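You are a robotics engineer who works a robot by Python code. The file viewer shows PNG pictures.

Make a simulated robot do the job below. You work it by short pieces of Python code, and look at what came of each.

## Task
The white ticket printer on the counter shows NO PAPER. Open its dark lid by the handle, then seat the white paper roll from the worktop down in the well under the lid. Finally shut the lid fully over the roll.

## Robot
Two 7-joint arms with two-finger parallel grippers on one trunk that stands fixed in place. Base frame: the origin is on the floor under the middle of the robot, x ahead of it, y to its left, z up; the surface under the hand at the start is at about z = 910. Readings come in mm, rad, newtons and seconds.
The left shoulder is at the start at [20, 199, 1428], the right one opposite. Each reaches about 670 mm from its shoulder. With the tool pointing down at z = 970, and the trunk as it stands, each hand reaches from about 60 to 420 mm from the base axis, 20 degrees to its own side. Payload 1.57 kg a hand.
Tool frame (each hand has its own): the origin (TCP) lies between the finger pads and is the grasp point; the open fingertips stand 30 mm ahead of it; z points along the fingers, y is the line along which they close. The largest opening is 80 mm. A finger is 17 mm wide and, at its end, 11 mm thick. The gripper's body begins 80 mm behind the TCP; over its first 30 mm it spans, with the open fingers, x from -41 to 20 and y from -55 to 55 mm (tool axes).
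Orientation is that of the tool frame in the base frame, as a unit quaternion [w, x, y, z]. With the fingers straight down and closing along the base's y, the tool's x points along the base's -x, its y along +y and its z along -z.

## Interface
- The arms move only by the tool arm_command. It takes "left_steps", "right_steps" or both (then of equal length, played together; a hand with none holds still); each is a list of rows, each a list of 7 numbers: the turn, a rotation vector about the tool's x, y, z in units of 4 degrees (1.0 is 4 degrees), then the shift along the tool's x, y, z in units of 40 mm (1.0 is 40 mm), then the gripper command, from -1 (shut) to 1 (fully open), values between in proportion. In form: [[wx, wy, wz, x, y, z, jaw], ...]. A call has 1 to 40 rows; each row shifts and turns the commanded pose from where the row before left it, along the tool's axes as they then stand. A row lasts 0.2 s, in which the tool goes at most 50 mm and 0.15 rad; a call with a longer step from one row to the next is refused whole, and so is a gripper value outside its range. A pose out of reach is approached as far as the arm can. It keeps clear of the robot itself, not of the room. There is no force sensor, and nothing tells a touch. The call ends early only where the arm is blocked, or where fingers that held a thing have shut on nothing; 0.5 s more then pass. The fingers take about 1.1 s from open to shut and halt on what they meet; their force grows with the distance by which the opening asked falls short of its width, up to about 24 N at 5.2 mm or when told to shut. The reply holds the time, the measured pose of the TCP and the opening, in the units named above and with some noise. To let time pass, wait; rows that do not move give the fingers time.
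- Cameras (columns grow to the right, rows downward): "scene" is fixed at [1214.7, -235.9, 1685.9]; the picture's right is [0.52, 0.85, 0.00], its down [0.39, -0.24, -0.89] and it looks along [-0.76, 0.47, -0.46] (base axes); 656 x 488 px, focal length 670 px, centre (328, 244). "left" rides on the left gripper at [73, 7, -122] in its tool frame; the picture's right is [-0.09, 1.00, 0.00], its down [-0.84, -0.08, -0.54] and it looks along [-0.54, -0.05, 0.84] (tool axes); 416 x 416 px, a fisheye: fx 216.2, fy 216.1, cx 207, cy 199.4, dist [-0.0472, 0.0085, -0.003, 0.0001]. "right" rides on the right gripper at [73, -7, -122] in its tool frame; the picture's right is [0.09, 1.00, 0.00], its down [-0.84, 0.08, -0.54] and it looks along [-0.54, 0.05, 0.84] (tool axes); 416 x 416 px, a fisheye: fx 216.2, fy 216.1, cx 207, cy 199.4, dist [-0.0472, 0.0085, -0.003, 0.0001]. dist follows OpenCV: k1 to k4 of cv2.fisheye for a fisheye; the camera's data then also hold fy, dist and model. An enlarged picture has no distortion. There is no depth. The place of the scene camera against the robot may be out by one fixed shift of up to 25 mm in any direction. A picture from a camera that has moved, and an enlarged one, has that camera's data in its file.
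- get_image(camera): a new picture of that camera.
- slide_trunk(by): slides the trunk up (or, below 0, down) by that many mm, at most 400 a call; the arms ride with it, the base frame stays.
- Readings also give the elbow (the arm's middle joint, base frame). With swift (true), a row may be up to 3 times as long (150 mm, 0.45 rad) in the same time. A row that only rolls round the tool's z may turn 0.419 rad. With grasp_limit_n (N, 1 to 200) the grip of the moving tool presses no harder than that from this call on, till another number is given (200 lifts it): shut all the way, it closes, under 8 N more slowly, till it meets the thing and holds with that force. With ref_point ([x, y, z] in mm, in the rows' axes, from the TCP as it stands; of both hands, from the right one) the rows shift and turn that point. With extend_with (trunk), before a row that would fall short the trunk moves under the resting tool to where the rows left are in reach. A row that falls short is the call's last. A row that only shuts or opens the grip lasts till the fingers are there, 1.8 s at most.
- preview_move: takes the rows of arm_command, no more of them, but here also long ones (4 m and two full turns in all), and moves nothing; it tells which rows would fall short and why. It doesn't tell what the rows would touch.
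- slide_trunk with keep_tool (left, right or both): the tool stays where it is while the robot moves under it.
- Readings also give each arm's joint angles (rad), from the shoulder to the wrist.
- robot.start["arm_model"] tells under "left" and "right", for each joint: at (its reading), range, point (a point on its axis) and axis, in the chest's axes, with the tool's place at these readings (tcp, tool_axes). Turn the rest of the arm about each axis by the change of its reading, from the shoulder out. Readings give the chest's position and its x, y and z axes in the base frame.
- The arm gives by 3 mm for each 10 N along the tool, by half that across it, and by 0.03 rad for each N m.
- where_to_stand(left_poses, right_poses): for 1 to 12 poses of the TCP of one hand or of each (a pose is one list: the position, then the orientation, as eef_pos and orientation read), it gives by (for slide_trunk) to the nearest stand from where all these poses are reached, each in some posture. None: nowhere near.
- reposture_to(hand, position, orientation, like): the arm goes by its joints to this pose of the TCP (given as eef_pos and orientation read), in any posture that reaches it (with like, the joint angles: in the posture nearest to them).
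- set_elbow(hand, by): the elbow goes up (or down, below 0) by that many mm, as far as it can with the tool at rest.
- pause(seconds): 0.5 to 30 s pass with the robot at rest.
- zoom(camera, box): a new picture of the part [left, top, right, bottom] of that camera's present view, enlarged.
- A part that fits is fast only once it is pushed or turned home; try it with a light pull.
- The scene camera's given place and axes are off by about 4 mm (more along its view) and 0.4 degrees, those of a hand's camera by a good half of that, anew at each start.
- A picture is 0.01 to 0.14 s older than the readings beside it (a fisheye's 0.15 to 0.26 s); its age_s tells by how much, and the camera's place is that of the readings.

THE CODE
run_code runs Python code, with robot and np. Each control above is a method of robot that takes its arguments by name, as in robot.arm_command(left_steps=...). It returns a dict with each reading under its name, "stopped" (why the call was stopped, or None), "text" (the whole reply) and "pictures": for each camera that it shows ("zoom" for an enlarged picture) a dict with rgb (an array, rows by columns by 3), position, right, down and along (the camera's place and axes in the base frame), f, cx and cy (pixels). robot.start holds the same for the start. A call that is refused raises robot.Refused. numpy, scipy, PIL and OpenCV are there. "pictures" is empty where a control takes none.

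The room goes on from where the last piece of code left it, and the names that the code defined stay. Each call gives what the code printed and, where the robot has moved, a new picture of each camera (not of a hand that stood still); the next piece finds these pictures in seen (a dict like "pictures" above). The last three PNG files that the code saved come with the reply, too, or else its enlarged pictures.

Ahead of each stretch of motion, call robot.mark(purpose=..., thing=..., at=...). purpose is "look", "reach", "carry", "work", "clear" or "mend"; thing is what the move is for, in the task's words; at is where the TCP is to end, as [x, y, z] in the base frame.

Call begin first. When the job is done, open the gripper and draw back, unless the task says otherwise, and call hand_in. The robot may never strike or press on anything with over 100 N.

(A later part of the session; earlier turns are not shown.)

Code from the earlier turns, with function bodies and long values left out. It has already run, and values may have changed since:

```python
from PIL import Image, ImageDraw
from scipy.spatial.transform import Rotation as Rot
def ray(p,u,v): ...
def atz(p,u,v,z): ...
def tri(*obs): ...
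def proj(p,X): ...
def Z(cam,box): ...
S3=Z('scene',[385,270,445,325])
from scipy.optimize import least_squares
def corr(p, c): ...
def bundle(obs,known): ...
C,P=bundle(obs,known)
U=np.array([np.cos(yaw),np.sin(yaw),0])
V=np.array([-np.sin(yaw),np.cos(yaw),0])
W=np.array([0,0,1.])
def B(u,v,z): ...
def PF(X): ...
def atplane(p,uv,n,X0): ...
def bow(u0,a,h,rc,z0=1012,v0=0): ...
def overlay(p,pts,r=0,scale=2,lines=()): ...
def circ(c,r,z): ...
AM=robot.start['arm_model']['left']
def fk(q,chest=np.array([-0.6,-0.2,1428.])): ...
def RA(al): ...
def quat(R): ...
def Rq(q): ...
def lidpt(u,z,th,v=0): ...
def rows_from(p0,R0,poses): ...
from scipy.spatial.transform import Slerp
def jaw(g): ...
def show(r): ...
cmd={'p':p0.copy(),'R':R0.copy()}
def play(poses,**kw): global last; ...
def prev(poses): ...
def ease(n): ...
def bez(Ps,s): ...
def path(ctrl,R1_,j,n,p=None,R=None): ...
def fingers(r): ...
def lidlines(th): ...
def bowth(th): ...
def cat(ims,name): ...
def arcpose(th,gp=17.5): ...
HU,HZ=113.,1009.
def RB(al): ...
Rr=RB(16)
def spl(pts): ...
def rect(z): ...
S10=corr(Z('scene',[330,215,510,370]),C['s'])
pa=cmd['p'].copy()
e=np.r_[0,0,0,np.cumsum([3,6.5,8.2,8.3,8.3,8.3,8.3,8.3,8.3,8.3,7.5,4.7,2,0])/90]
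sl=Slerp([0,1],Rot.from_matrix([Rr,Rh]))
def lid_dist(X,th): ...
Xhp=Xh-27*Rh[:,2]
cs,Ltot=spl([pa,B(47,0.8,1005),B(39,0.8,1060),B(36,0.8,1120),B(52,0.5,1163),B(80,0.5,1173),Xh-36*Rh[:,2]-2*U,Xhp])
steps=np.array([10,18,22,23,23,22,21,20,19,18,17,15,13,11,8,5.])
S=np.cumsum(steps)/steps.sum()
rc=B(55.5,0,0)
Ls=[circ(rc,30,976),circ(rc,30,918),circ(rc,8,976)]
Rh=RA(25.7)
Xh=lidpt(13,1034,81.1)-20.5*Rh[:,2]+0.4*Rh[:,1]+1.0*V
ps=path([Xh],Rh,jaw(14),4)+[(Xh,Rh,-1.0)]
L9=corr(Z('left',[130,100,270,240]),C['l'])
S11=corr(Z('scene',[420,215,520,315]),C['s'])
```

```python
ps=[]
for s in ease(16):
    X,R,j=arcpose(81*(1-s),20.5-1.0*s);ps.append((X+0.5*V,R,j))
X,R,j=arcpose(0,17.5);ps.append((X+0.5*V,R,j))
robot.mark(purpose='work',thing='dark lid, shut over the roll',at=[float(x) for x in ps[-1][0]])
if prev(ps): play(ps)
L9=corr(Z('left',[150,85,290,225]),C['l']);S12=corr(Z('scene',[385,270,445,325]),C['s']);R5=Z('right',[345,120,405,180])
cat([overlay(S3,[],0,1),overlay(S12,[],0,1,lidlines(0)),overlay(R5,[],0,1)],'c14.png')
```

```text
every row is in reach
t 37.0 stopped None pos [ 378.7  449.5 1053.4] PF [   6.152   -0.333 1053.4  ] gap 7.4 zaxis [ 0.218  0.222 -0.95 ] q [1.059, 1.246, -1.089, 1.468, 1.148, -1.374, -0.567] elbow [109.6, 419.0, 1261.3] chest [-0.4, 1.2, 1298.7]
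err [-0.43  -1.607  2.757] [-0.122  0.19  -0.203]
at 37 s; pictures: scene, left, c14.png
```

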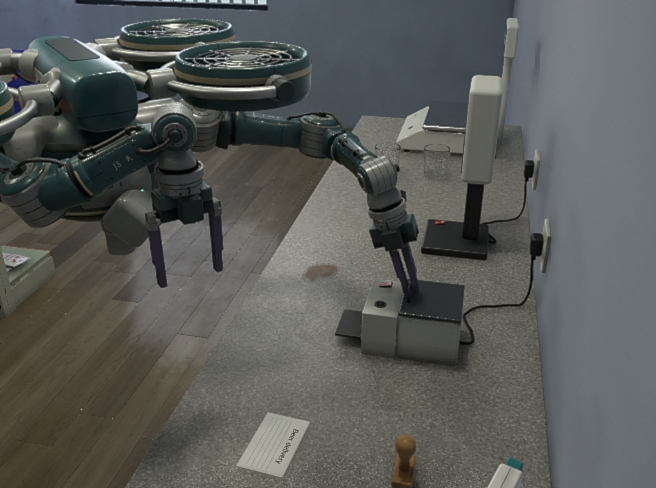

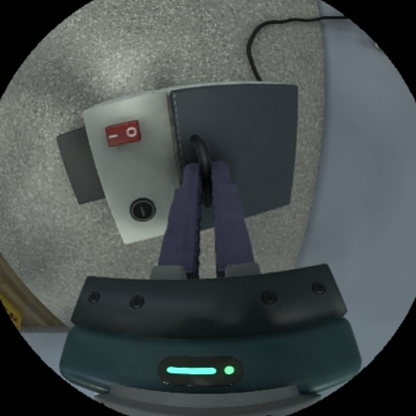

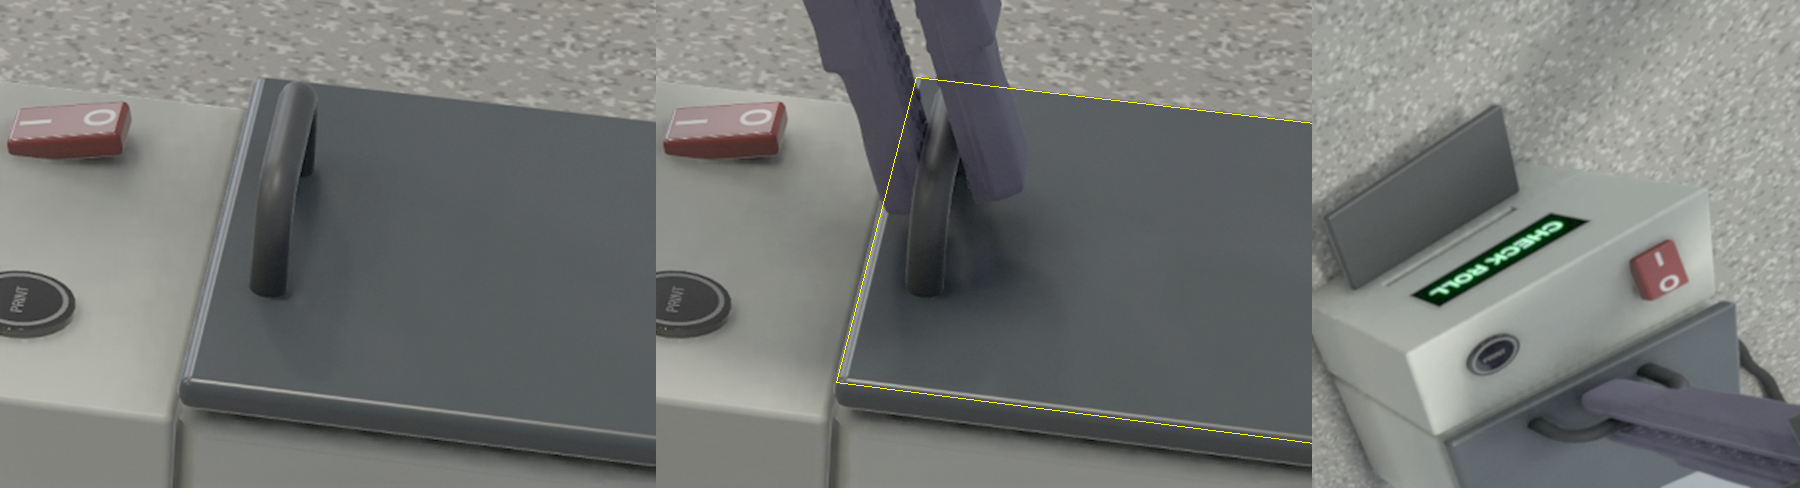

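View /workdir/runs/start0/c14.png

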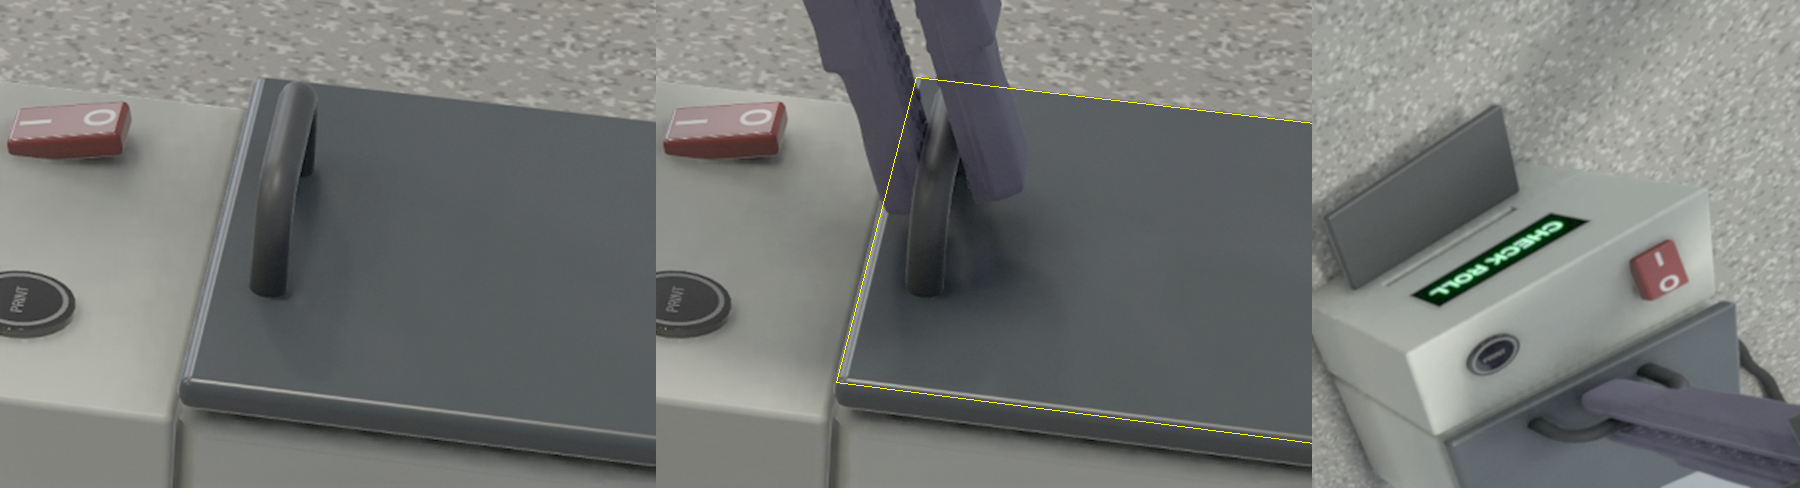

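```python
r=robot.pause(seconds=2.0);show(r)
R6=Z('right',[352,125,397,170])
Image.fromarray(R6['rgb']).rotate(147,Image.BICUBIC).save('disp.png')
```

```text
t 39.0 stopped None pos [ 378.7  449.5 1053.4] PF [   6.152   -0.333 1053.4  ] gap 7.4 zaxis [ 0.218  0.222 -0.95 ] q [1.059, 1.246, -1.087, 1.466, 1.15, -1.375, -0.567] elbow [111.8, 417.8, 1261.9] chest [-0.4, 1.2, 1298.6]
at 39 s; pictures: scene, disp.png
```

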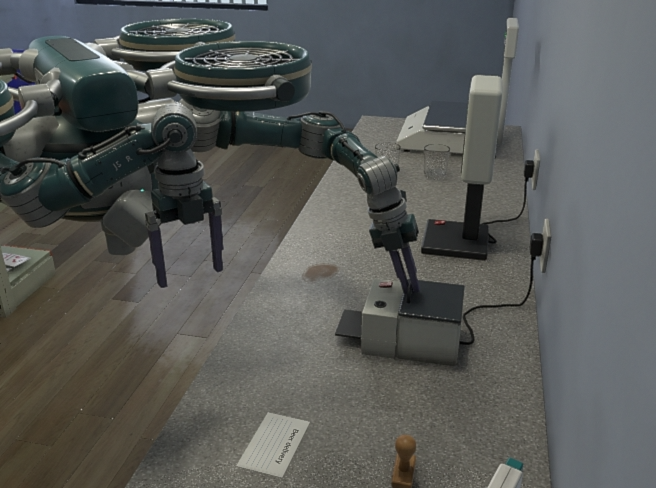

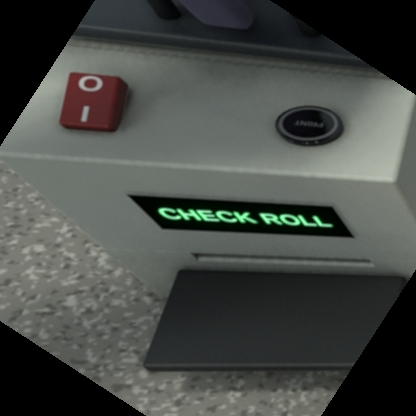

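```python
S0=corr(robot.start['pictures']['scene'],C['s'])
for n,uv in dict(stainL=(302,274),stainR=(338,268),stainN=(315,281),stainF=(325,263),card=(290,415)).items(): print(n,PF(atz(S0,*uv,911)))
print('right hand',PF(r['right_eef_pos']))
chest=np.array([-0.4,0.8,1298.6]);lo,hi=np.array(AM['range']).T
def ik(X,R,q0,w=0.02):
    def f(q):
        p,Rm,_=fk(q,chest);return np.r_[(p-X)/50,Rot.from_matrix(R.T@Rm).as_rotvec()*4,w*(q-q0)]
    s=least_squares(f,np.clip(q0,lo+.02,hi-.02),bounds=(lo+.01,hi-.01));return s.x,np.linalg.norm(s.fun[:6])
def RBy(al,psi): return Rot.from_rotvec(np.radians(psi)*W).as_matrix()@RB(al)
qw=np.array([1.164,1.073,-1.016,1.07,1.129,-1.435,0.719])
for psi in (90,70,50,-70,-90):
  for u,v in [(-210,-60),(-210,20),(-200,110),(-130,150)]:
    Rl=RBy(22-90,psi);X=B(u,v,941)-12*Rl[:,2];q=qw.copy();sl=Slerp([0,1],Rot.from_matrix([RB(22),Rl]));mx=0
    for s in np.linspace(0,1,9):
        q,er=ik(bez([B(40,0,1080),X+160*W,X],s),sl(s).as_matrix(),q);mx=max(mx,er)
    js=fk(q,chest)[2]
    print(psi,u,v,q,round(er,2),round(mx,2),'elbow',PF(js[3]).round(),'wrist',PF(js[5]).round())
```

```text
stainL [-257.939  203.576  911.   ]
stainR [-182.697  250.435  911.   ]
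stainN [-220.626  179.457  911.   ]
stainF [-218.283  267.121  911.   ]
card [-151.596 -262.295  911.   ]
right hand [-303.702 -264.084 1192.4  ]
90 -210 -60 [ 1.701  1.806 -2.556  2.013  2.852 -0.329  1.128] 1.36 1.36 elbow [-285.  271. 1272.] wrist [-207.  134. 1114.]
90 -210 20 [ 1.701  2.048 -2.556  1.825  2.852 -0.668  0.951] 1.1 1.1 elbow [-335.  298. 1264.] wrist [-212.  216. 1098.]
90 -200 110 [ 2.452  2.443 -2.556  1.016  2.274 -1.515  0.99 ] 0.0 0.0 elbow [-374.  260. 1151.] wrist [-200.  316. 1024.]
90 -130 150 [ 2.957  2.228 -2.556  0.293  1.945 -1.783  0.833] 0.38 0.38 elbow [-287.  219. 1162.] wrist [-148.  344. 1041.]
70 -210 -60 [-0.063  1.163 -0.688  1.287  2.852 -1.014  0.853] 0.0 0.0 elbow [-264.  218. 1188.] wrist [-140.  133. 1024.]
70 -210 20 [ 1.677  1.8   -2.556  1.651  2.852 -0.888  0.861] 1.16 1.16 elbow [-284.  271. 1273.] wrist [-162.  199. 1101.]
70 -200 110 [ 1.662  1.902 -2.556  1.385  2.852 -1.179  0.726] 1.21 1.21 elbow [-305.  284. 1271.] wrist [-159.  281. 1103.]
70 -130 150 [ 0.08   1.113 -0.781  0.227  2.841 -1.801  0.604] 0.95 0.95 elbow [-258.  203. 1178.] wrist [-105.  319. 1067.]
50 -210 -60 [ 0.453  0.985 -1.032  0.822  2.616 -1.472  0.851] 0.0 0.0 elbow [-237.  154. 1169.] wrist [ -78.   98. 1024.]
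50 -210 20 [ 0.46   1.069 -1.317  0.633  2.852 -1.653  0.601] 0.0 0.0 elbow [-237.  169. 1179.] wrist [ -78.  178. 1024.]
50 -200 110 [ 0.358  1.033 -1.301  0.228  2.842 -1.932  0.404] 0.38 0.38 elbow [-248.  173. 1166.] wrist [ -85.  261. 1043.]
50 -130 150 [ 0.333  1.116 -0.821  0.227  2.422 -1.889  0.484] 1.39 1.39 elbow [-238.  183. 1189.] wrist [ -66.  281. 1088.]
-70 -210 -60 [ 1.117 -0.006 -2.46   0.227  2.075 -1.975 -0.247] 0.77 0.77 elbow [-291.  -81. 1176.] wrist [-168. -228. 1062.]
-70 -210 20 [ 1.009  0.142 -2.181  0.232  1.75  -1.997 -0.316] 0.07 0.07 elbow [-278.  -52. 1158.] wrist [-143. -172. 1028.]
-70 -200 110 [ 0.969  0.665 -1.806  0.946  1.432 -1.992 -0.054] 0.0 0.0 elbow [-218.   51. 1178.] wrist [-130.  -83. 1024.]
-70 -130 150 [ 0.91   0.483 -1.672  0.229  1.128 -1.855 -0.61 ] 0.13 0.13 elbow [-238.   15. 1159.] wrist [ -67.  -42. 1030.]
-90 -210 -60 [ 1.03  -0.102 -2.127  0.228  1.48  -1.987 -0.382] 0.37 0.37 elbow [-319.  -94. 1165.] wrist [-222. -252. 1042.]
-90 -210 20 [ 1.078  0.316 -2.032  0.911  1.465 -1.995 -0.045] 0.0 0.0 elbow [-245.  -29. 1177.] wrist [-210. -186. 1024.]
-90 -200 110 [ 1.014  0.698 -1.94   1.331  1.297 -1.978  0.06 ] 0.0 0.0 elbow [-213.   57. 1186.] wrist [-200.  -96. 1024.]
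-90 -130 150 [ 0.918  0.774 -1.74   1.057  1.025 -1.933 -0.305] 0.0 0.0 elbow [-215.   78. 1180.] wrist [-130.  -56. 1024.]
at 39 s; pictures: none, as the robot has not moved
```

```python
for psi in (-100,-110,-120,-135):
  for u,v in [(-210,20),(-190,60),(-190,100),(-150,120)]:
    Rl=RBy(22-90,psi);X=B(u,v,941)-12*Rl[:,2];q=qw.copy();sl=Slerp([0,1],Rot.from_matrix([RB(22),Rl]));mx=0;q6=0
    for s in np.linspace(0,1,13):
        q,er=ik(bez([B(40,0,1080),B(-100,v/2,1100),X+90*W,X],s),sl(s).as_matrix(),q);mx=max(mx,er);q6=min(q6,q[5])
    js=fk(q,chest)[2]
    print(psi,u,v,q,round(mx,2),round(q6,2),'elbow',PF(js[3]).round(),'wrist',PF(js[5]).round())
```

```text
-100 -210 20 [ 1.096  0.338 -2.072  1.118  1.392 -1.993  0.016] 0.0 -2.0 elbow [-241.  -25. 1181.] wrist [-246. -183. 1024.]
-100 -190 60 [ 1.076  0.511 -2.03   1.251  1.285 -1.984  0.004] 0.0 -2.0 elbow [-223.   12. 1184.] wrist [-226. -143. 1024.]
-100 -190 100 [ 1.038  0.668 -2.001  1.418  1.208 -1.983  0.05 ] 0.0 -2.0 elbow [-213.   49. 1186.] wrist [-226. -103. 1024.]
-100 -150 120 [ 0.992  0.743 -1.902  1.308  1.06  -1.963 -0.14 ] 0.0 -2.0 elbow [-212.   68. 1186.] wrist [-186.  -83. 1024.]
-110 -210 20 [ 1.115  0.344 -2.134  1.297  1.322 -1.988  0.066] 0.0 -2.0 elbow [-239.  -24. 1184.] wrist [-280. -173. 1024.]
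-110 -190 60 [ 1.096  0.517 -2.107  1.424  1.211 -1.98   0.055] 0.0 -2.0 elbow [-221.   13. 1187.] wrist [-260. -133. 1024.]
-110 -190 100 [ 1.06   0.666 -2.096  1.573  1.128 -1.98   0.097] 0.0 -2.0 elbow [-212.   49. 1188.] wrist [-260.  -93. 1024.]
-110 -150 120 [ 1.005  0.775 -1.982  1.493  0.964 -1.965 -0.094] 0.0 -2.0 elbow [-210.   75. 1189.] wrist [-220.  -73. 1024.]
-120 -210 20 [ 1.133  0.338 -2.209  1.458  1.25  -1.984  0.113] 0.0 -2.0 elbow [-238.  -25. 1186.] wrist [-313. -158. 1024.]
-120 -190 60 [ 1.116  0.512 -2.199  1.578  1.13  -1.977  0.102] 0.0 -2.0 elbow [-220.   12. 1189.] wrist [-293. -118. 1024.]
-120 -190 100 [ 1.082  0.652 -2.205  1.711  1.041 -1.979  0.146] 0.0 -2.0 elbow [-212.   46. 1190.] wrist [-293.  -78. 1024.]
-120 -150 120 [ 1.022  0.798 -2.079  1.651  0.855 -1.967 -0.054] 0.0 -2.0 elbow [-209.   81. 1192.] wrist [-253.  -58. 1024.]
-135 -210 20 [ 1.157  0.31  -2.348  1.67   1.133 -1.979  0.184] 0.0 -2.0 elbow [-239.  -30. 1188.] wrist [-356. -126. 1024.]
-135 -190 60 [ 1.144  0.483 -2.363  1.777  0.999 -1.975  0.178] 0.0 -2.0 elbow [-221.    7. 1190.] wrist [-336.  -86. 1024.]
-135 -190 100 [ 1.112  0.607 -2.399  1.884  0.9   -1.981  0.228] 0.0 -2.0 elbow [-213.   38. 1190.] wrist [-336.  -46. 1024.]
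-135 -150 120 [ 1.05   0.813 -2.262  1.844  0.667 -1.971 -0.001] 0.0 -2.0 elbow [-207.   86. 1195.] wrist [-296.  -26. 1024.]
at 39 s; pictures: none, as the robot has not moved
```

```python
Rp=RB(22);Xp=B(55.5,0.5,956)-12*Rp[:,2]
def coarse(psi,u,v):
    Rl=RBy(22-90,psi);ax=Rl@Rp.T@W
    cen=B(u,v,941);Xl=cen+9*ax-12*Rl[:,2]
    Re=RBy(16,psi+90);Xe=cen-15*Re[:,2]
    ps=[arcpose(45),arcpose(82),(B(70,0,1170),RA(24),0),(B(36,0,1060),Rp,0),(Xp,Rp,0),(B(36,0,1070),Rp,0)]
    ps+=path([B(-20,0,1130),B(u,v,1100),Xl+50*W],Rl,0,10,B(36,0,1070),Rp)+[(Xl,Rl,0),(Xl+50*W,Rl,0)]
    ps+=path([Xe+80*W],Re,0,6,Xl+50*W,Rl)+[(Xe,Re,0),(Xe+140*W,Re,0),(B(48,0,1080),RB(16),0),(B(52,0,962),RB(16),0)]
    return ps
for a in [(-90,-200,100),(-100,-190,100),(-110,-190,100),(-120,-190,100),(-110,-160,125),(-110,-210,20),(70,-210,-60)]:
    print(a,end=' ');prev(coarse(*a))
```

```text
(-90, -200, 100) left hand would fall short: row 24, 26 (row 24: joint 4 at its end (1 is at the shoulder); short by 5.0 mm and 0.175 rad; another posture of the arm reaches the last pose; with extend_with the robot looks for a place from which the rows are in reach)
(-100, -190, 100) left hand would fall short: row 24, 26 (row 24: joint 4 at its end (1 is at the shoulder); short by 3.0 mm and 0.052 rad; another posture of the arm reaches the last pose; with extend_with the robot looks for a place from which the rows are in reach)
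(-110, -190, 100) left hand would fall short: row 26 (row 26: joint 4 at its end (1 is at the shoulder); short by 57.0 mm and 0.0 rad; another posture of the arm reaches the last pose; with extend_with the robot looks for a place from which the rows are in reach)
(-120, -190, 100) left hand would fall short: row 26 (row 26: joint 4 at its end (1 is at the shoulder); short by 12.0 mm and 0.0 rad; another posture of the arm reaches the last pose; with extend_with the robot looks for a place from which the rows are in reach)
(-110, -160, 125) every row is in reach
(-110, -210, 20) left hand would fall short: row 24, 25, 26 (row 24: joint 4 at its end (1 is at the shoulder); short by 6.0 mm and 0.209 rad; another posture of the arm reaches the last pose; with extend_with the robot looks for a place from which the rows are in reach)
(70, -210, -60) left hand would fall short: row 22, 23, 24, 25, 26, 27 (row 22: the arm would meet the robot's body; short by 3.0 mm and 0.14 rad; another posture of the arm reaches the last pose; with extend_with the robot looks for a place from which the rows are in reach)
at 39 s; pictures: scene
```

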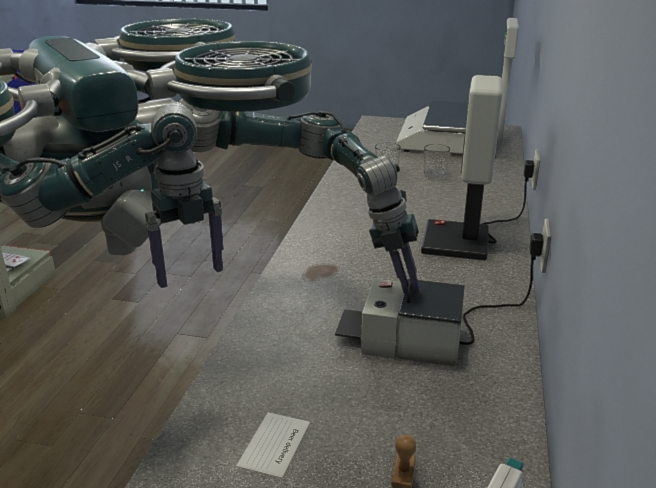

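```python
ps=[]
for s in ease(15):
    X,R,j=arcpose(82*s,20.0);ps.append((X+0.5*V,R,j))
robot.mark(purpose='mend',thing='dark lid, opened again by the handle',at=[float(x) for x in ps[-1][0]])
if prev(ps): play(ps)
L9=corr(Z('left',[50,70,250,270]),C['l']);S11=corr(Z('scene',[360,215,510,365]),C['s'])
cat([overlay(p,bowth(82),4,2,fingers(last)+Ls) for p in(L9,S11)],'c15.png')
```

```text
every row is in reach
t 42.5 stopped None pos [ 456.1  526.7 1128.6] PF [ 115.47    -0.474 1128.6  ] gap 7.5 zaxis [ 0.312  0.317 -0.896] q [1.436, 0.887, -1.045, 0.635, 0.962, -1.339, -1.077] elbow [191.3, 369.5, 1290.6] chest [-0.3, 0.9, 1298.6]
err [ 1.037 -0.341 -0.836] [-0.081  0.201 -0.673]
at 43 s; pictures: scene, left
```

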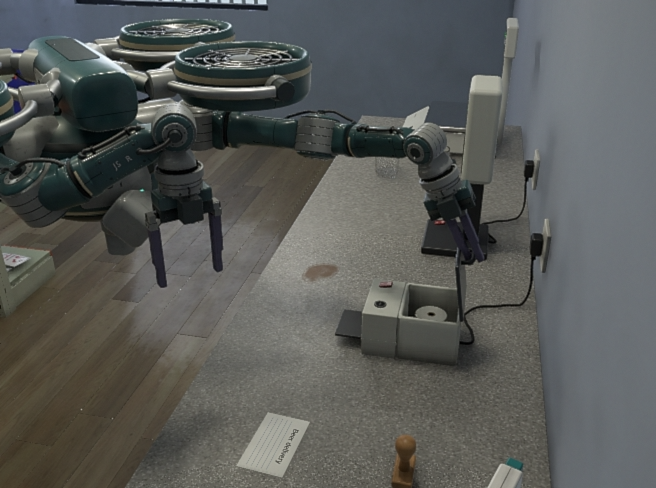

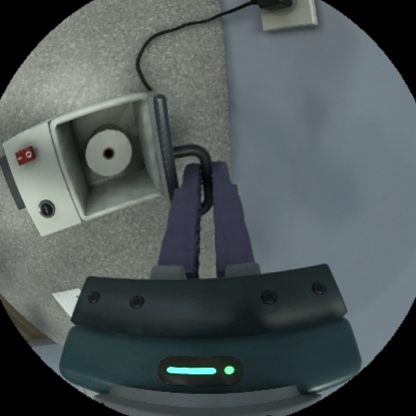

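View /workdir/runs/start0/c15.png

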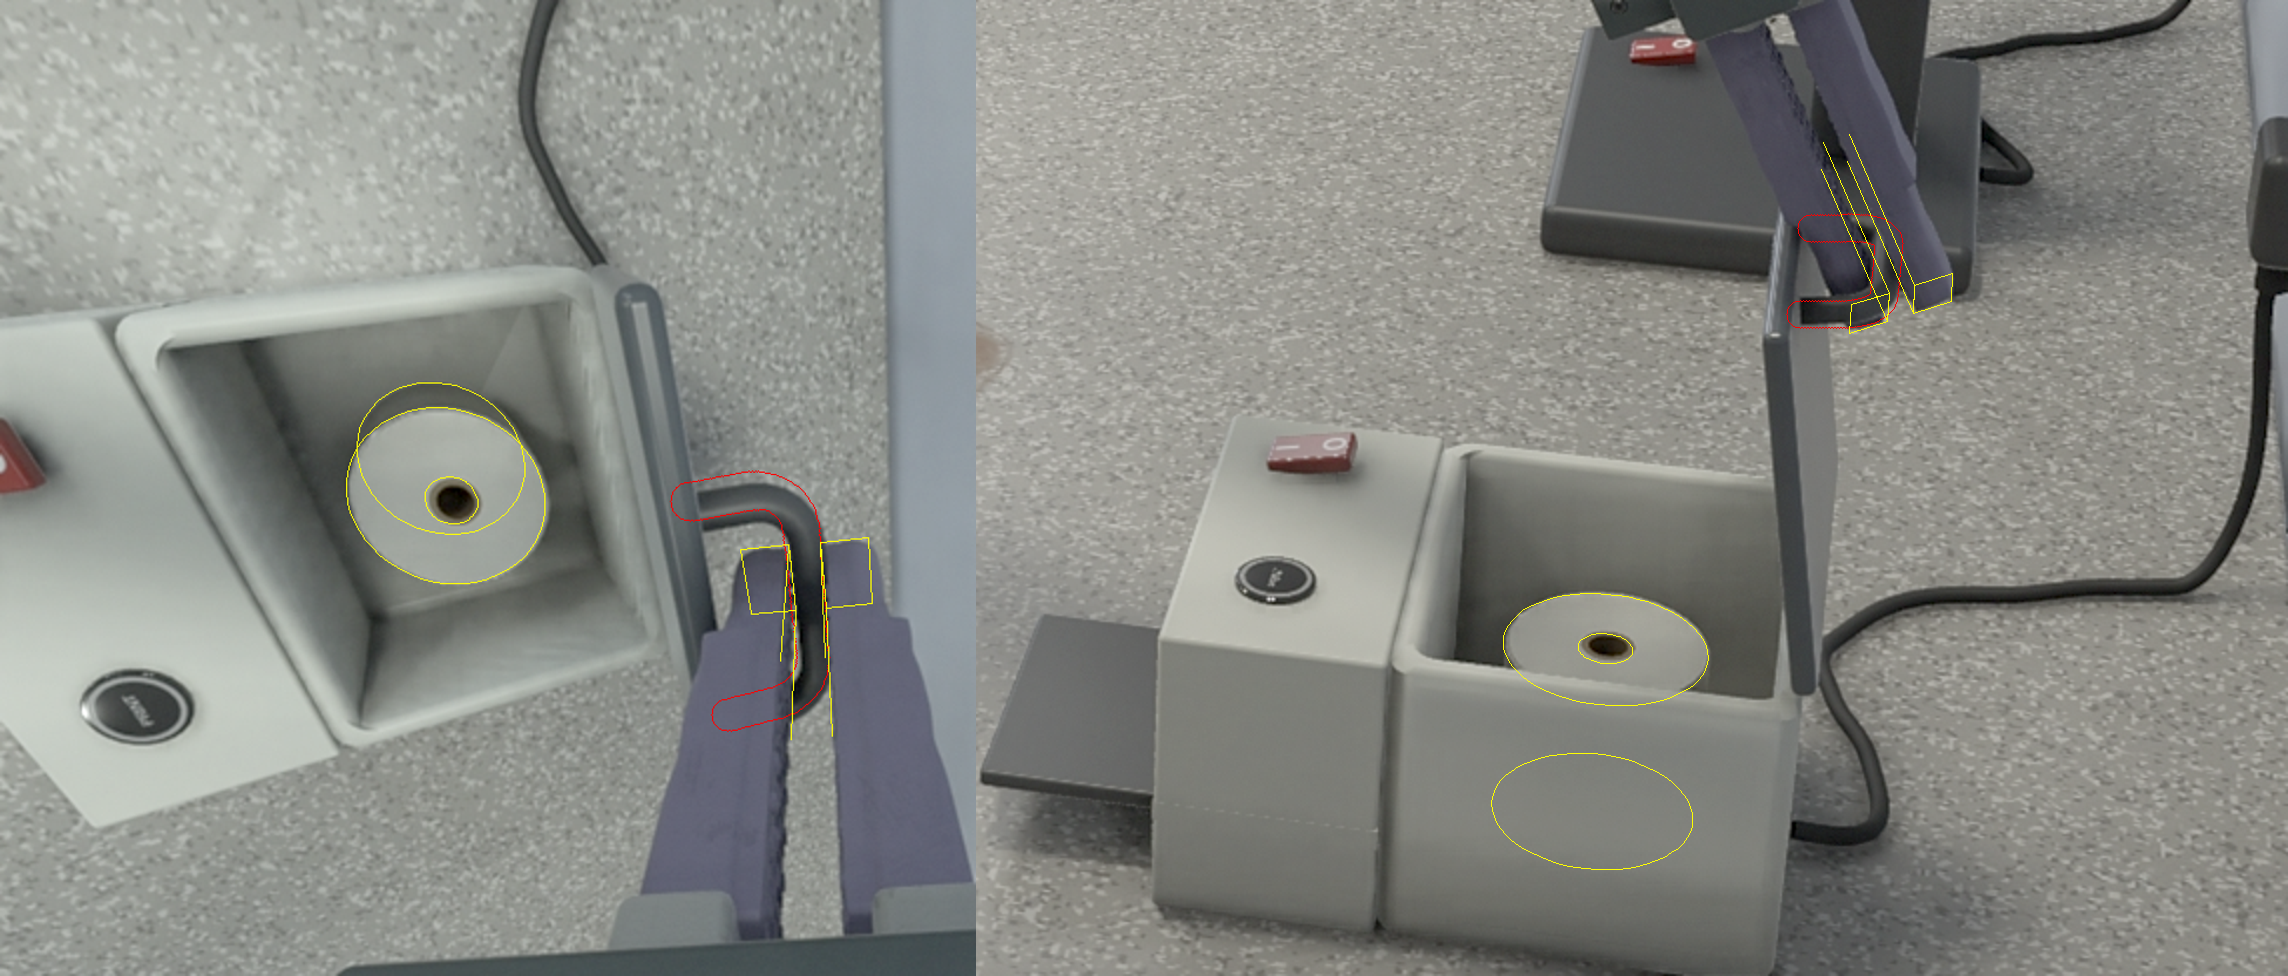

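```python
cl=atplane(S10,(177.5,182.5),V,B(0,-14,0));print('camera low corner at 16 deg',PF(cl))
Rp=RB(22);Xp=B(56,0.8,953)-10*Rp[:,2]
print('at 22 deg',PF(Xp+Rp@Rr.T@(cl-np.array([411.7,482.8,963.1]))))
pa,Ra=cmd['p'].copy(),cmd['R'].copy()
pb=pa+1.5*Ra[:,1]
Xm=B(38,0.8,1045)
cs,Ltot=spl([pb,pb-14*Ra[:,2],pb-28*Ra[:,2],B(92,0.5,1170),B(72,0.5,1174),B(46,0.5,1160),B(32,0.8,1120),Xm])
steps=np.array([6,10,13,14,15,16,17,17,17,17,16,15,13,10,7,4.]);S=np.cumsum(steps)/steps.sum();print(Ltot,steps.sum())
e=np.r_[0,0,0,np.cumsum([3,6.5,8.2,8.3,8.3,8.3,8.3,8.3,8.3,8.3,7.5,4.7,2])/90]
sl=Slerp([0,1],Rot.from_matrix([Ra,Rp]))
ps=[(cs(s),sl(min(1,k)).as_matrix(),jaw(14 if i<7 else 71)) for i,(s,k) in enumerate(zip(S,e))]
for i,(X,R,j) in enumerate(ps):
    g=np.clip(14+14.5*(i-6),14,71)/2
    pts=[(x,s*(g+y),z) for x in(-8.5,8.5) for s in(-1,1) for y in(0,11) for z in(30,15,0)]+[(x,s*(g+16),z) for x in(-10,10) for s in(-1,1) for z in(-6,-30,-60)]+[(x,y,z) for x in(-41,20) for y in(-55,55) for z in(-80,-110)]
    print(PF(X),round(e[i],2),round(min(lid_dist(X+R@np.array(q),81.5) for q in pts),1))
ps=[(pa,Ra,jaw(14))]+ps
robot.mark(purpose='mend',thing='white paper roll, standing on end in the well',at=[float(x) for x in Xp])
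if prev(ps+[(Xp,Rp,jaw(71))]): play(ps)
L9=corr(Z('left',[100,60,315,275]),C['l']);S11=corr(Z('scene',[330,215,510,365]),C['s'])
cat([overlay(p,bowth(81.5),4,2,fingers(last)+Ls) for p in(L9,S11)],'c16.png')
```

```text
camera low corner at 16 deg [ -58.85   -14.    1061.094]
at 22 deg [ -69.259  -13.079 1048.034]
214.5452745241681 207.0
[ 113.539    0.5   1135.675] 0.0 3.7
[ 109.01     0.5   1144.967] 0.0 2.4
[ 102.901    0.5   1157.043] 0.0 1.3
[  93.926    0.5   1168.571] 0.03 13.5
[  79.558    0.502 1174.117] 0.11 24.6
[  62.705    0.49  1171.68 ] 0.2 29.7
[  47.784    0.493 1161.915] 0.29 27.3
[  38.171    0.585 1147.309] 0.38 22.1
[  33.283    0.729 1130.009] 0.47 21.3
[  31.473    0.842 1111.956] 0.57 24.0
[  31.56     0.887 1095.213] 0.66 27.2
[  32.812    0.887 1079.718] 0.75 33.6
[  34.54     0.863 1066.4  ] 0.84 39.8
[  36.128    0.835 1056.199] 0.93 45.5
[  37.312    0.813 1049.071] 0.98 49.1
[  38.     0.8 1045. ] 1.0 49.4
every row is in reach
t 46.6 stopped None pos [ 401.4  472.8 1044.4] PF [  38.679    0.092 1044.4  ] gap 70.4 zaxis [ 0.262  0.265 -0.928] q [1.037, 1.175, -1.049, 1.309, 1.072, -1.302, 0.922] elbow [121.7, 411.9, 1249.2] chest [-0.8, -1.2, 1298.7]
err [ 0.981 -0.021 -0.6  ] [-0.108  0.136 -0.273]
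at 47 s; pictures: scene, left
```

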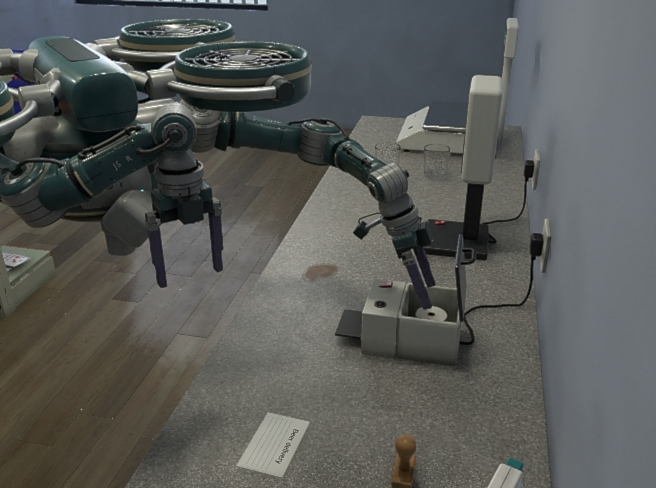

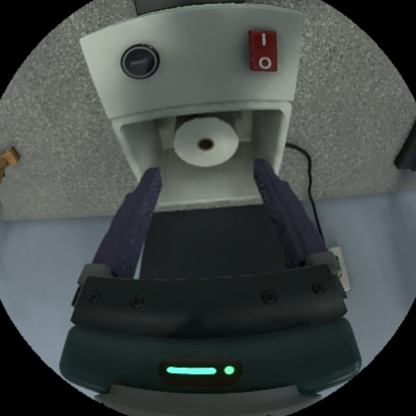

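View /workdir/runs/start0/c16.png

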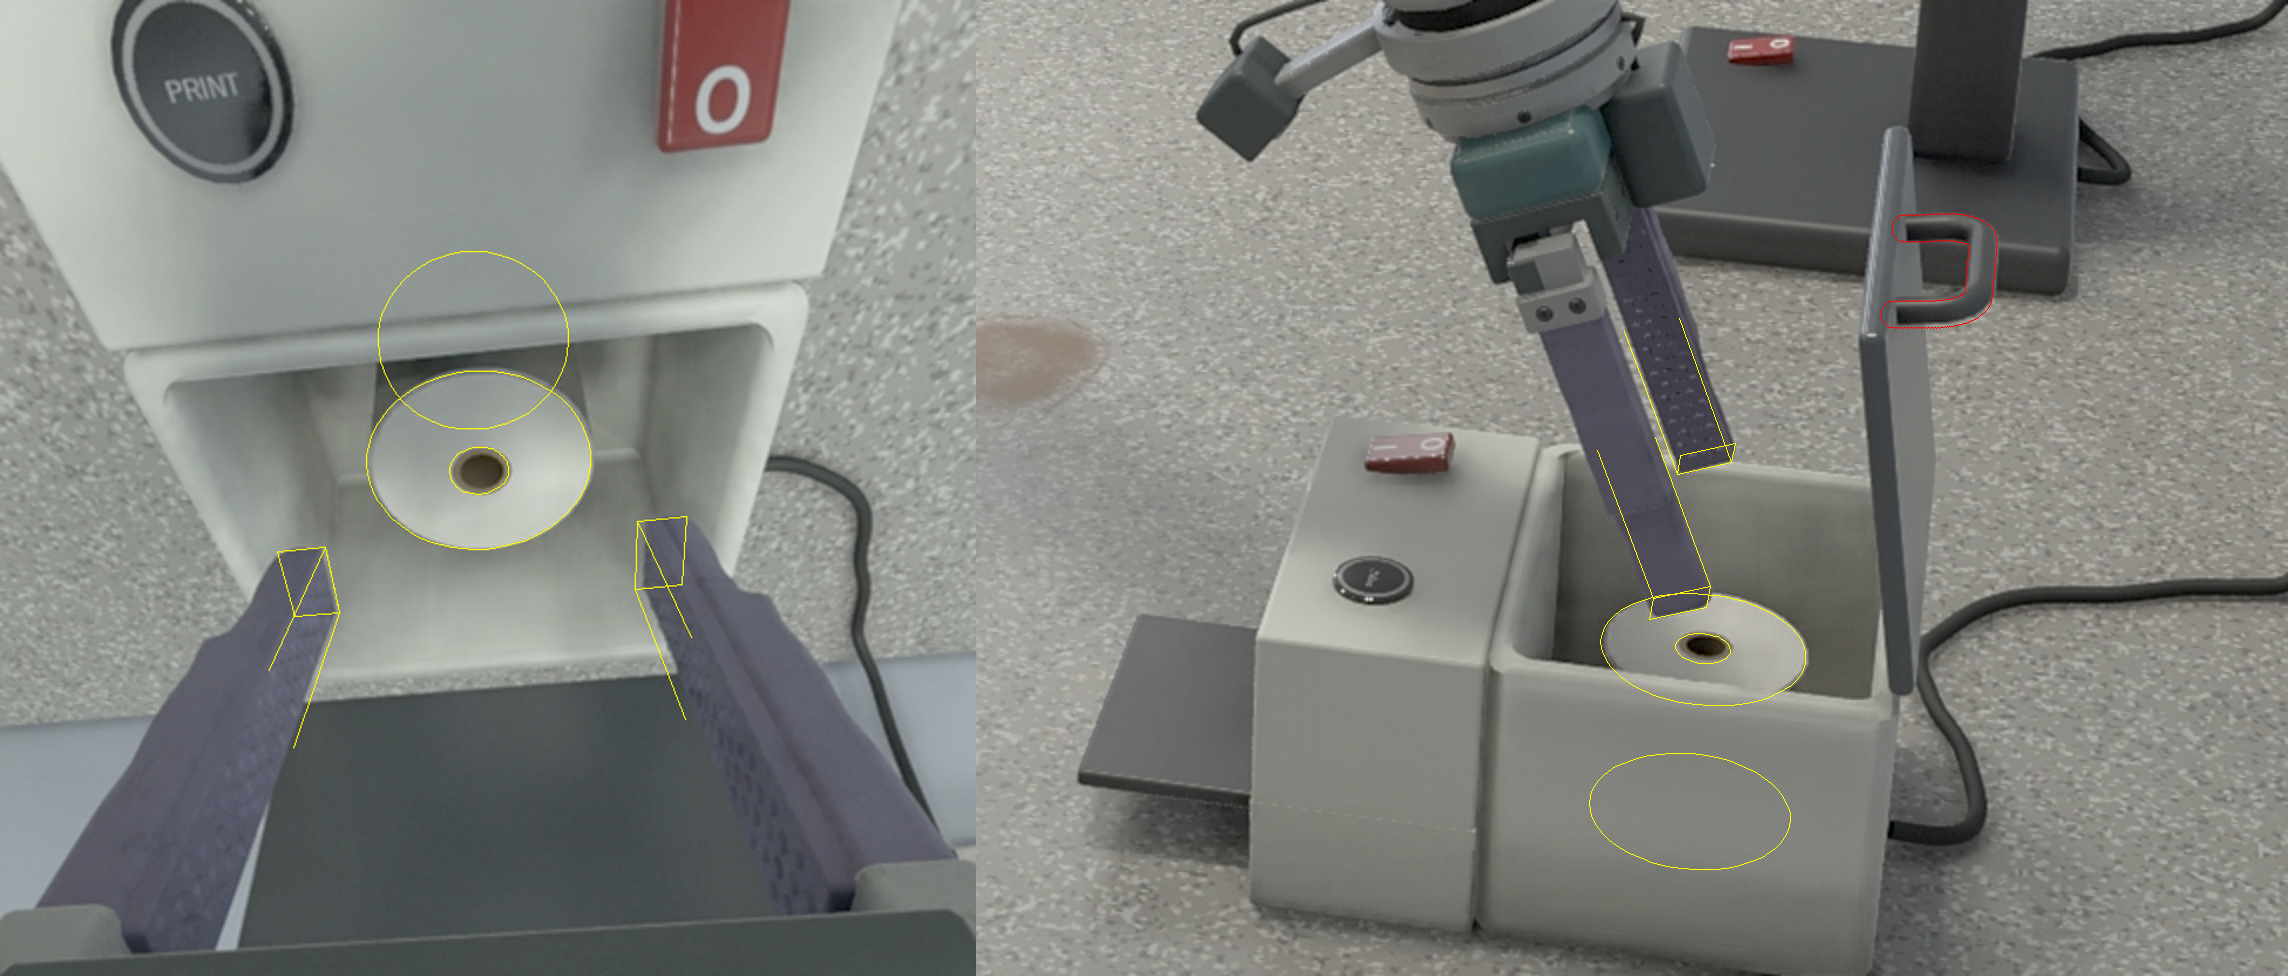

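```python
Xp=B(56,0.8,951.5)-10*Rp[:,2]
robot.mark(purpose='mend',thing='white paper roll, standing on end in the well',at=[float(x) for x in Xp])
play(path([Xp],Rp,jaw(71),7)+[(Xp,Rp,-1.0)],grasp_limit_n=22)
g_p=np.array(last['left_eef_pos']);g_R=Rq(last['left_orientation'])
cen_t=g_R.T@(B(55.8,0,947)-g_p);cen_t[1]=0;ax_t=g_R.T@W;print(cen_t,ax_t)
psi=-115;Rl=RBy(22-90,psi);cenL=B(-160,128,941);Xl=cenL-Rl@cen_t
pa=cmd['p'].copy()
cs,Ltot=spl([pa,B(50,1,1010),B(44,2,1056),B(10,14,1092),B(-60,55,1098),B(-130,108,1060),Xl+55*W+2*U-2*V,Xl+20*W,Xl])
steps=np.array([8,18,26,30,30,28,26,25,25,24,24,24,23,22,21,20,18,16,14,11,8,5,3.]);S=np.cumsum(steps)/steps.sum();print(Ltot,steps.sum())
ang=np.degrees(Rot.from_matrix(Rp.T@Rl).magnitude());print(ang)
w=np.r_[0,0,0,1,5,[8.2]*14,6,3,0,0];e=np.cumsum(w)/w.sum();print(w.sum())
sl=Slerp([0,1],Rot.from_matrix([Rp,Rl]))
ps=[(cs(s),sl(min(1,k)).as_matrix(),-1.0) for s,k in zip(S,e)]
def boxd(q,a,b): return np.linalg.norm(np.maximum(0,np.maximum(np.array(a)-q,q-np.array(b))))
def clear(X,R,g,roll=None):
    pts=[(x,s*(g/2+y),z) for x in(-8.5,8.5) for s in(-1,1) for y in(0,11) for z in(30,15,0)]+[(x,s*(g/2+16),z) for x in(-10,10) for s in(-1,1) for z in(-6,-30,-60)]+[(x,y,z) for x in(-41,20) for y in(-55,0,55) for z in(-80,-110)]+[(80,7,-115),(100,7,-135)]+[(45*np.cos(t),45*np.sin(t),z) for t in np.arange(0,6.3,.78) for z in(-150,-210,-250)]
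    n=len(pts)
    if roll is not None:
        c,a=roll;b=np.cross(a,[1,.3,.2]);b/=np.linalg.norm(b);d=np.cross(a,b)
        pts+=[c+s*29*a+30*(np.cos(t)*b+np.sin(t)*d) for s in(-1,0,1) for t in np.arange(0,6.3,.4)]
    Wp=[X+R@np.array(q) for q in pts];Q=[PF(x) for x in Wp]
    return dict(lid=round(min(lid_dist(x,81.3) for x in Wp)),front=round(min(boxd(q,(-70,-64,911),(5,64,1006)) for q in Q)),sw=round(min(boxd(q,(-55,-45,1000),(-22,50,1018)) for q in Q)),tray=round(min(boxd(q,(-126,-46,925),(-68,46,935)) for q in Q)),table=round(min(q[2] for q in Q[:n])-911))
for (X,R,j),k in zip(ps,e): print(PF(X).round(),round(k,2),clear(X,R,59,(cen_t,ax_t)))
rr=np.array(rows_from(pa,Rp,ps));print(np.linalg.norm(rr[:,:3],axis=1).max(),np.linalg.norm(rr[:,3:6],axis=1).max())
prev(ps)
```

```text
t 49.4 stopped None pos [410.3 482.2 959.9] PF [ 51.619   0.445 959.9  ] gap 59.2 zaxis [ 0.262  0.264 -0.928] q [0.908, 0.997, -1.073, 0.988, 1.035, -1.047, 0.833] elbow [146.8, 387.4, 1216.9] chest [-0.8, -1.2, 1298.7]
err [-0.198 -0.7   -0.872] [-0.08   0.147 -0.126]
[ 0.922  0.    13.529] [-0.372  0.    -0.928]
447.5592815878051 449.0
135.34152987748297
129.8
[ 52.   1. 969.] 0.0 {'lid': 34, 'front': 21, 'sw': 29, 'tray': 94, 'table': 27}
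[ 51.   1. 986.] 0.0 {'lid': 26, 'front': 20, 'sw': 43, 'tray': 94, 'table': 44}
[  50.    1. 1013.] 0.0 {'lid': 23, 'front': 19, 'sw': 46, 'tray': 99, 'table': 71}
[  48.    1. 1043.] 0.01 {'lid': 20, 'front': 17, 'sw': 44, 'tray': 112, 'table': 100}
[  36.    4. 1070.] 0.05 {'lid': 27, 'front': 23, 'sw': 33, 'tray': 121, 'table': 125}
[  16.   12. 1089.] 0.11 {'lid': 44, 'front': 37, 'sw': 31, 'tray': 126, 'table': 140}
[  -6.   21. 1098.] 0.17 {'lid': 65, 'front': 43, 'sw': 33, 'tray': 126, 'table': 148}
[ -28.   33. 1101.] 0.24 {'lid': 85, 'front': 44, 'sw': 32, 'tray': 121, 'table': 149}
[ -49.   47. 1100.] 0.3 {'lid': 107, 'front': 41, 'sw': 29, 'tray': 114, 'table': 146}
[ -69.   62. 1096.] 0.36 {'lid': 127, 'front': 36, 'sw': 29, 'tray': 109, 'table': 140}
[ -88.   78. 1089.] 0.43 {'lid': 135, 'front': 39, 'sw': 46, 'tray': 107, 'table': 133}
[-105.   92. 1080.] 0.49 {'lid': 145, 'front': 51, 'sw': 58, 'tray': 106, 'table': 124}
[-121.  103. 1069.] 0.55 {'lid': 157, 'front': 57, 'sw': 63, 'tray': 106, 'table': 113}
[-135.  110. 1054.] 0.61 {'lid': 173, 'front': 58, 'sw': 69, 'tray': 103, 'table': 100}
[-148.  113. 1037.] 0.68 {'lid': 192, 'front': 61, 'sw': 77, 'tray': 89, 'table': 85}
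[-157.  114. 1019.] 0.74 {'lid': 211, 'front': 63, 'sw': 68, 'tray': 75, 'table': 70}
[-163.  114. 1002.] 0.8 {'lid': 227, 'front': 58, 'sw': 69, 'tray': 66, 'table': 57}
[-165.  115.  986.] 0.87 {'lid': 235, 'front': 61, 'sw': 78, 'tray': 58, 'table': 45}
[-165.  116.  972.] 0.93 {'lid': 237, 'front': 62, 'sw': 83, 'tray': 44, 'table': 36}
[-165.  116.  961.] 0.98 {'lid': 239, 'front': 63, 'sw': 85, 'tray': 32, 'table': 29}
[-165.  116.  953.] 1.0 {'lid': 241, 'front': 63, 'sw': 87, 'tray': 29, 'table': 23}
[-165.  116.  948.] 1.0 {'lid': 242, 'front': 63, 'sw': 89, 'tray': 28, 'table': 18}
[-165.  116.  945.] 1.0 {'lid': 243, 'front': 63, 'sw': 89, 'tray': 28, 'table': 15}
2.1375203100835183 0.7571424392571295
every row is in reach
at 49 s; pictures: scene, left
```

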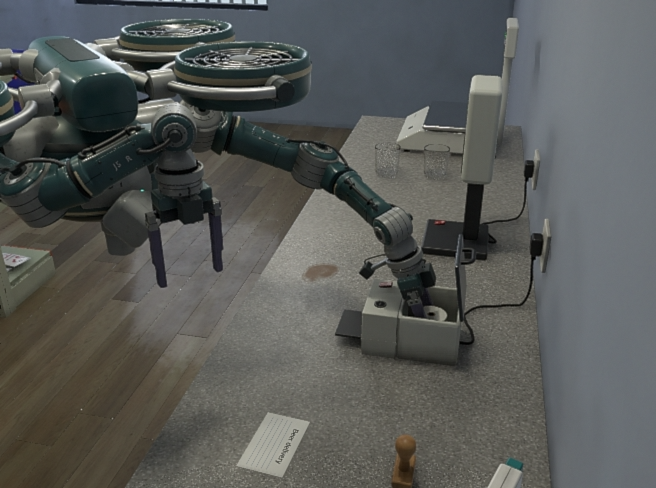

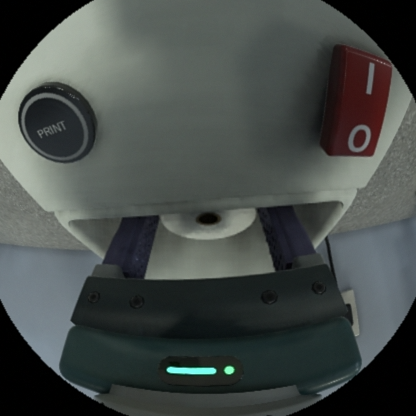

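```python
robot.mark(purpose='mend',thing='white paper roll, laid on its side on the worktop',at=[float(x) for x in Xl])
play(ps)
def cyl(c,a):
    a=a/np.linalg.norm(a);b=np.cross(a,[.1,.3,1]);b/=np.linalg.norm(b);d=np.cross(a,b)
    return [[c+s*29*a+r*(np.cos(t)*b+np.sin(t)*d) for t in np.linspace(0,2*np.pi,50)] for s in(-1,1) for r in(8,30)]
p=np.array(last['left_eef_pos']);R=Rq(last['left_orientation']);cy=cyl(p+R@cen_t,R@ax_t);print(PF(p+R@cen_t),R@ax_t)
L9=corr(Z('left',[130,110,290,270]),C['l']);S11=corr(Z('scene',[255,240,395,345]),C['s'])
cat([overlay(q,[],0,2,fingers(last)+cy) for q in(L9,S11)],'c17.png')
```

```text
t 54.3 stopped None pos [174.  410.1 944.1] PF [-166.453  116.552  944.1  ] gap 59.2 zaxis [-0.319  0.871 -0.374] q [1.098, 0.763, -2.19, 1.63, 1.011, -1.908, 0.035] elbow [177.3, 348.5, 1199.7] chest [-0.8, -1.3, 1298.8]
err [-0.876 -0.546 -1.113] [ 0.089  0.018 -0.183]
[-161.027  128.245  939.891] [ 0.345 -0.939  0.002]
at 54 s; pictures: scene, left
```

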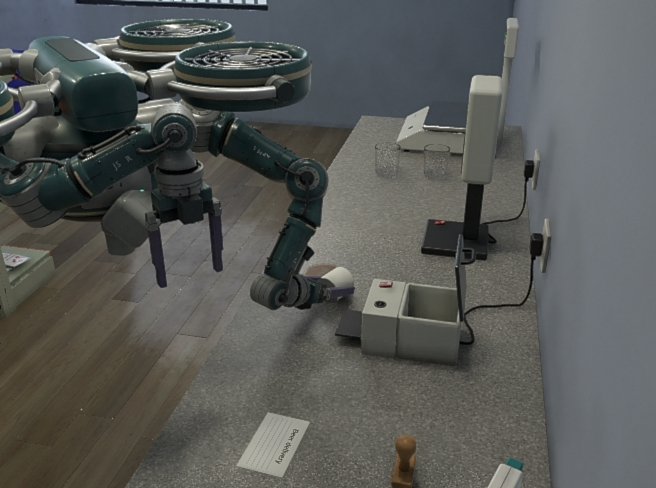

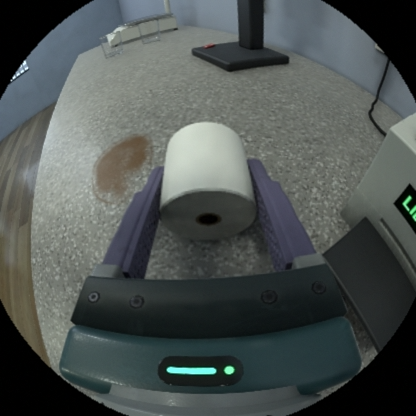

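View /workdir/runs/start0/c17.png

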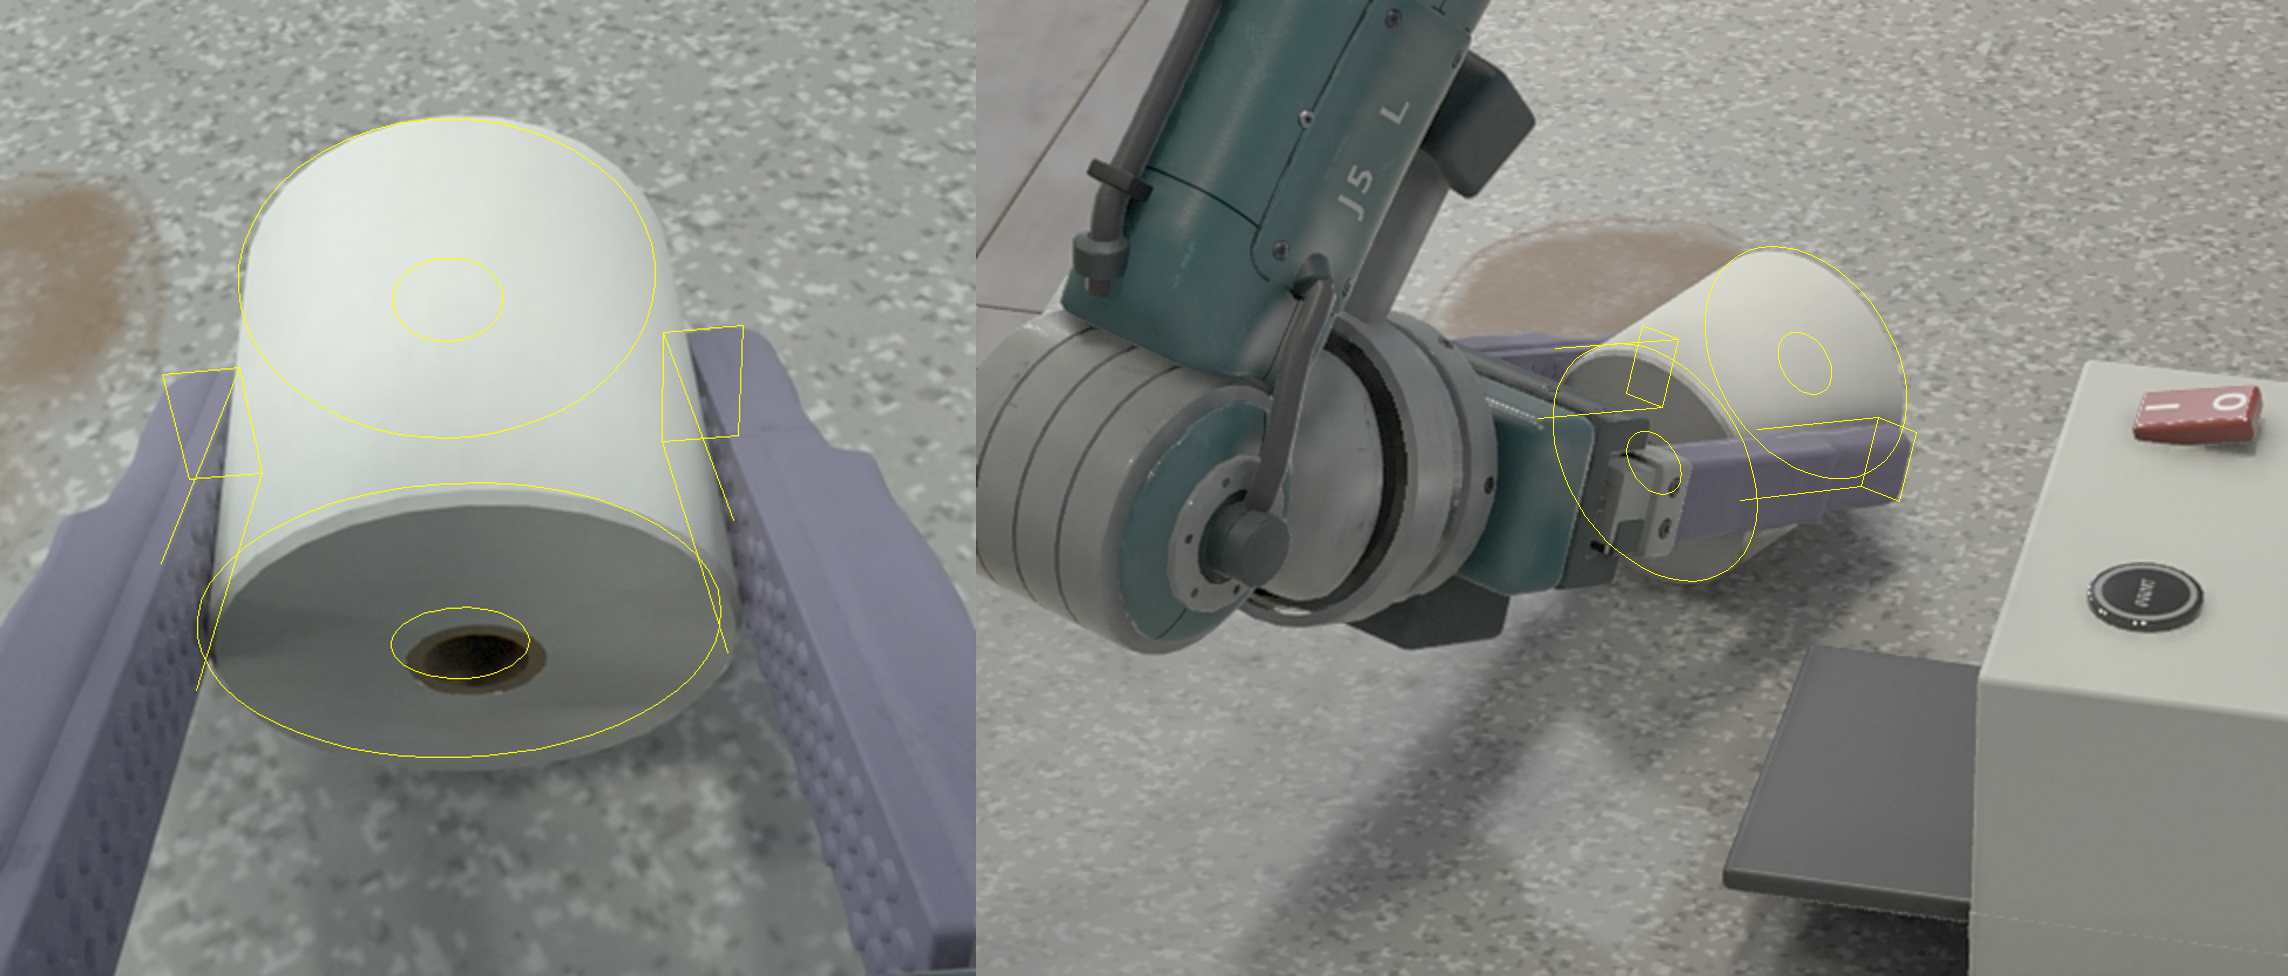

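```python
robot.mark(purpose='mend',thing='white paper roll, let go on the worktop',at=[float(x) for x in Xl])
play([(Xl,Rl,1.0)])
La=corr(Z('left',[130,110,290,270]),C['l']);S11=corr(Z('scene',[255,240,395,345]),C['s']);Lb=corr(Z('left',[130,110,290,270]),C['l'])
cat([overlay(q,[],0,1,cy) for q in(La,Lb,S11)],'c18.png')
```

```text
t 55.3 stopped None pos [174.  410.  944.1] PF [-166.524  116.481  944.1  ] gap 79.9 zaxis [-0.319  0.871 -0.374] q [1.098, 0.763, -2.19, 1.63, 1.011, -1.908, 0.035] elbow [177.3, 348.5, 1199.7] chest [-0.8, -1.2, 1298.8]
err [-0.876 -0.646 -1.113] [ 0.089  0.018 -0.183]
at 55 s; pictures: scene, left, c18.png
```

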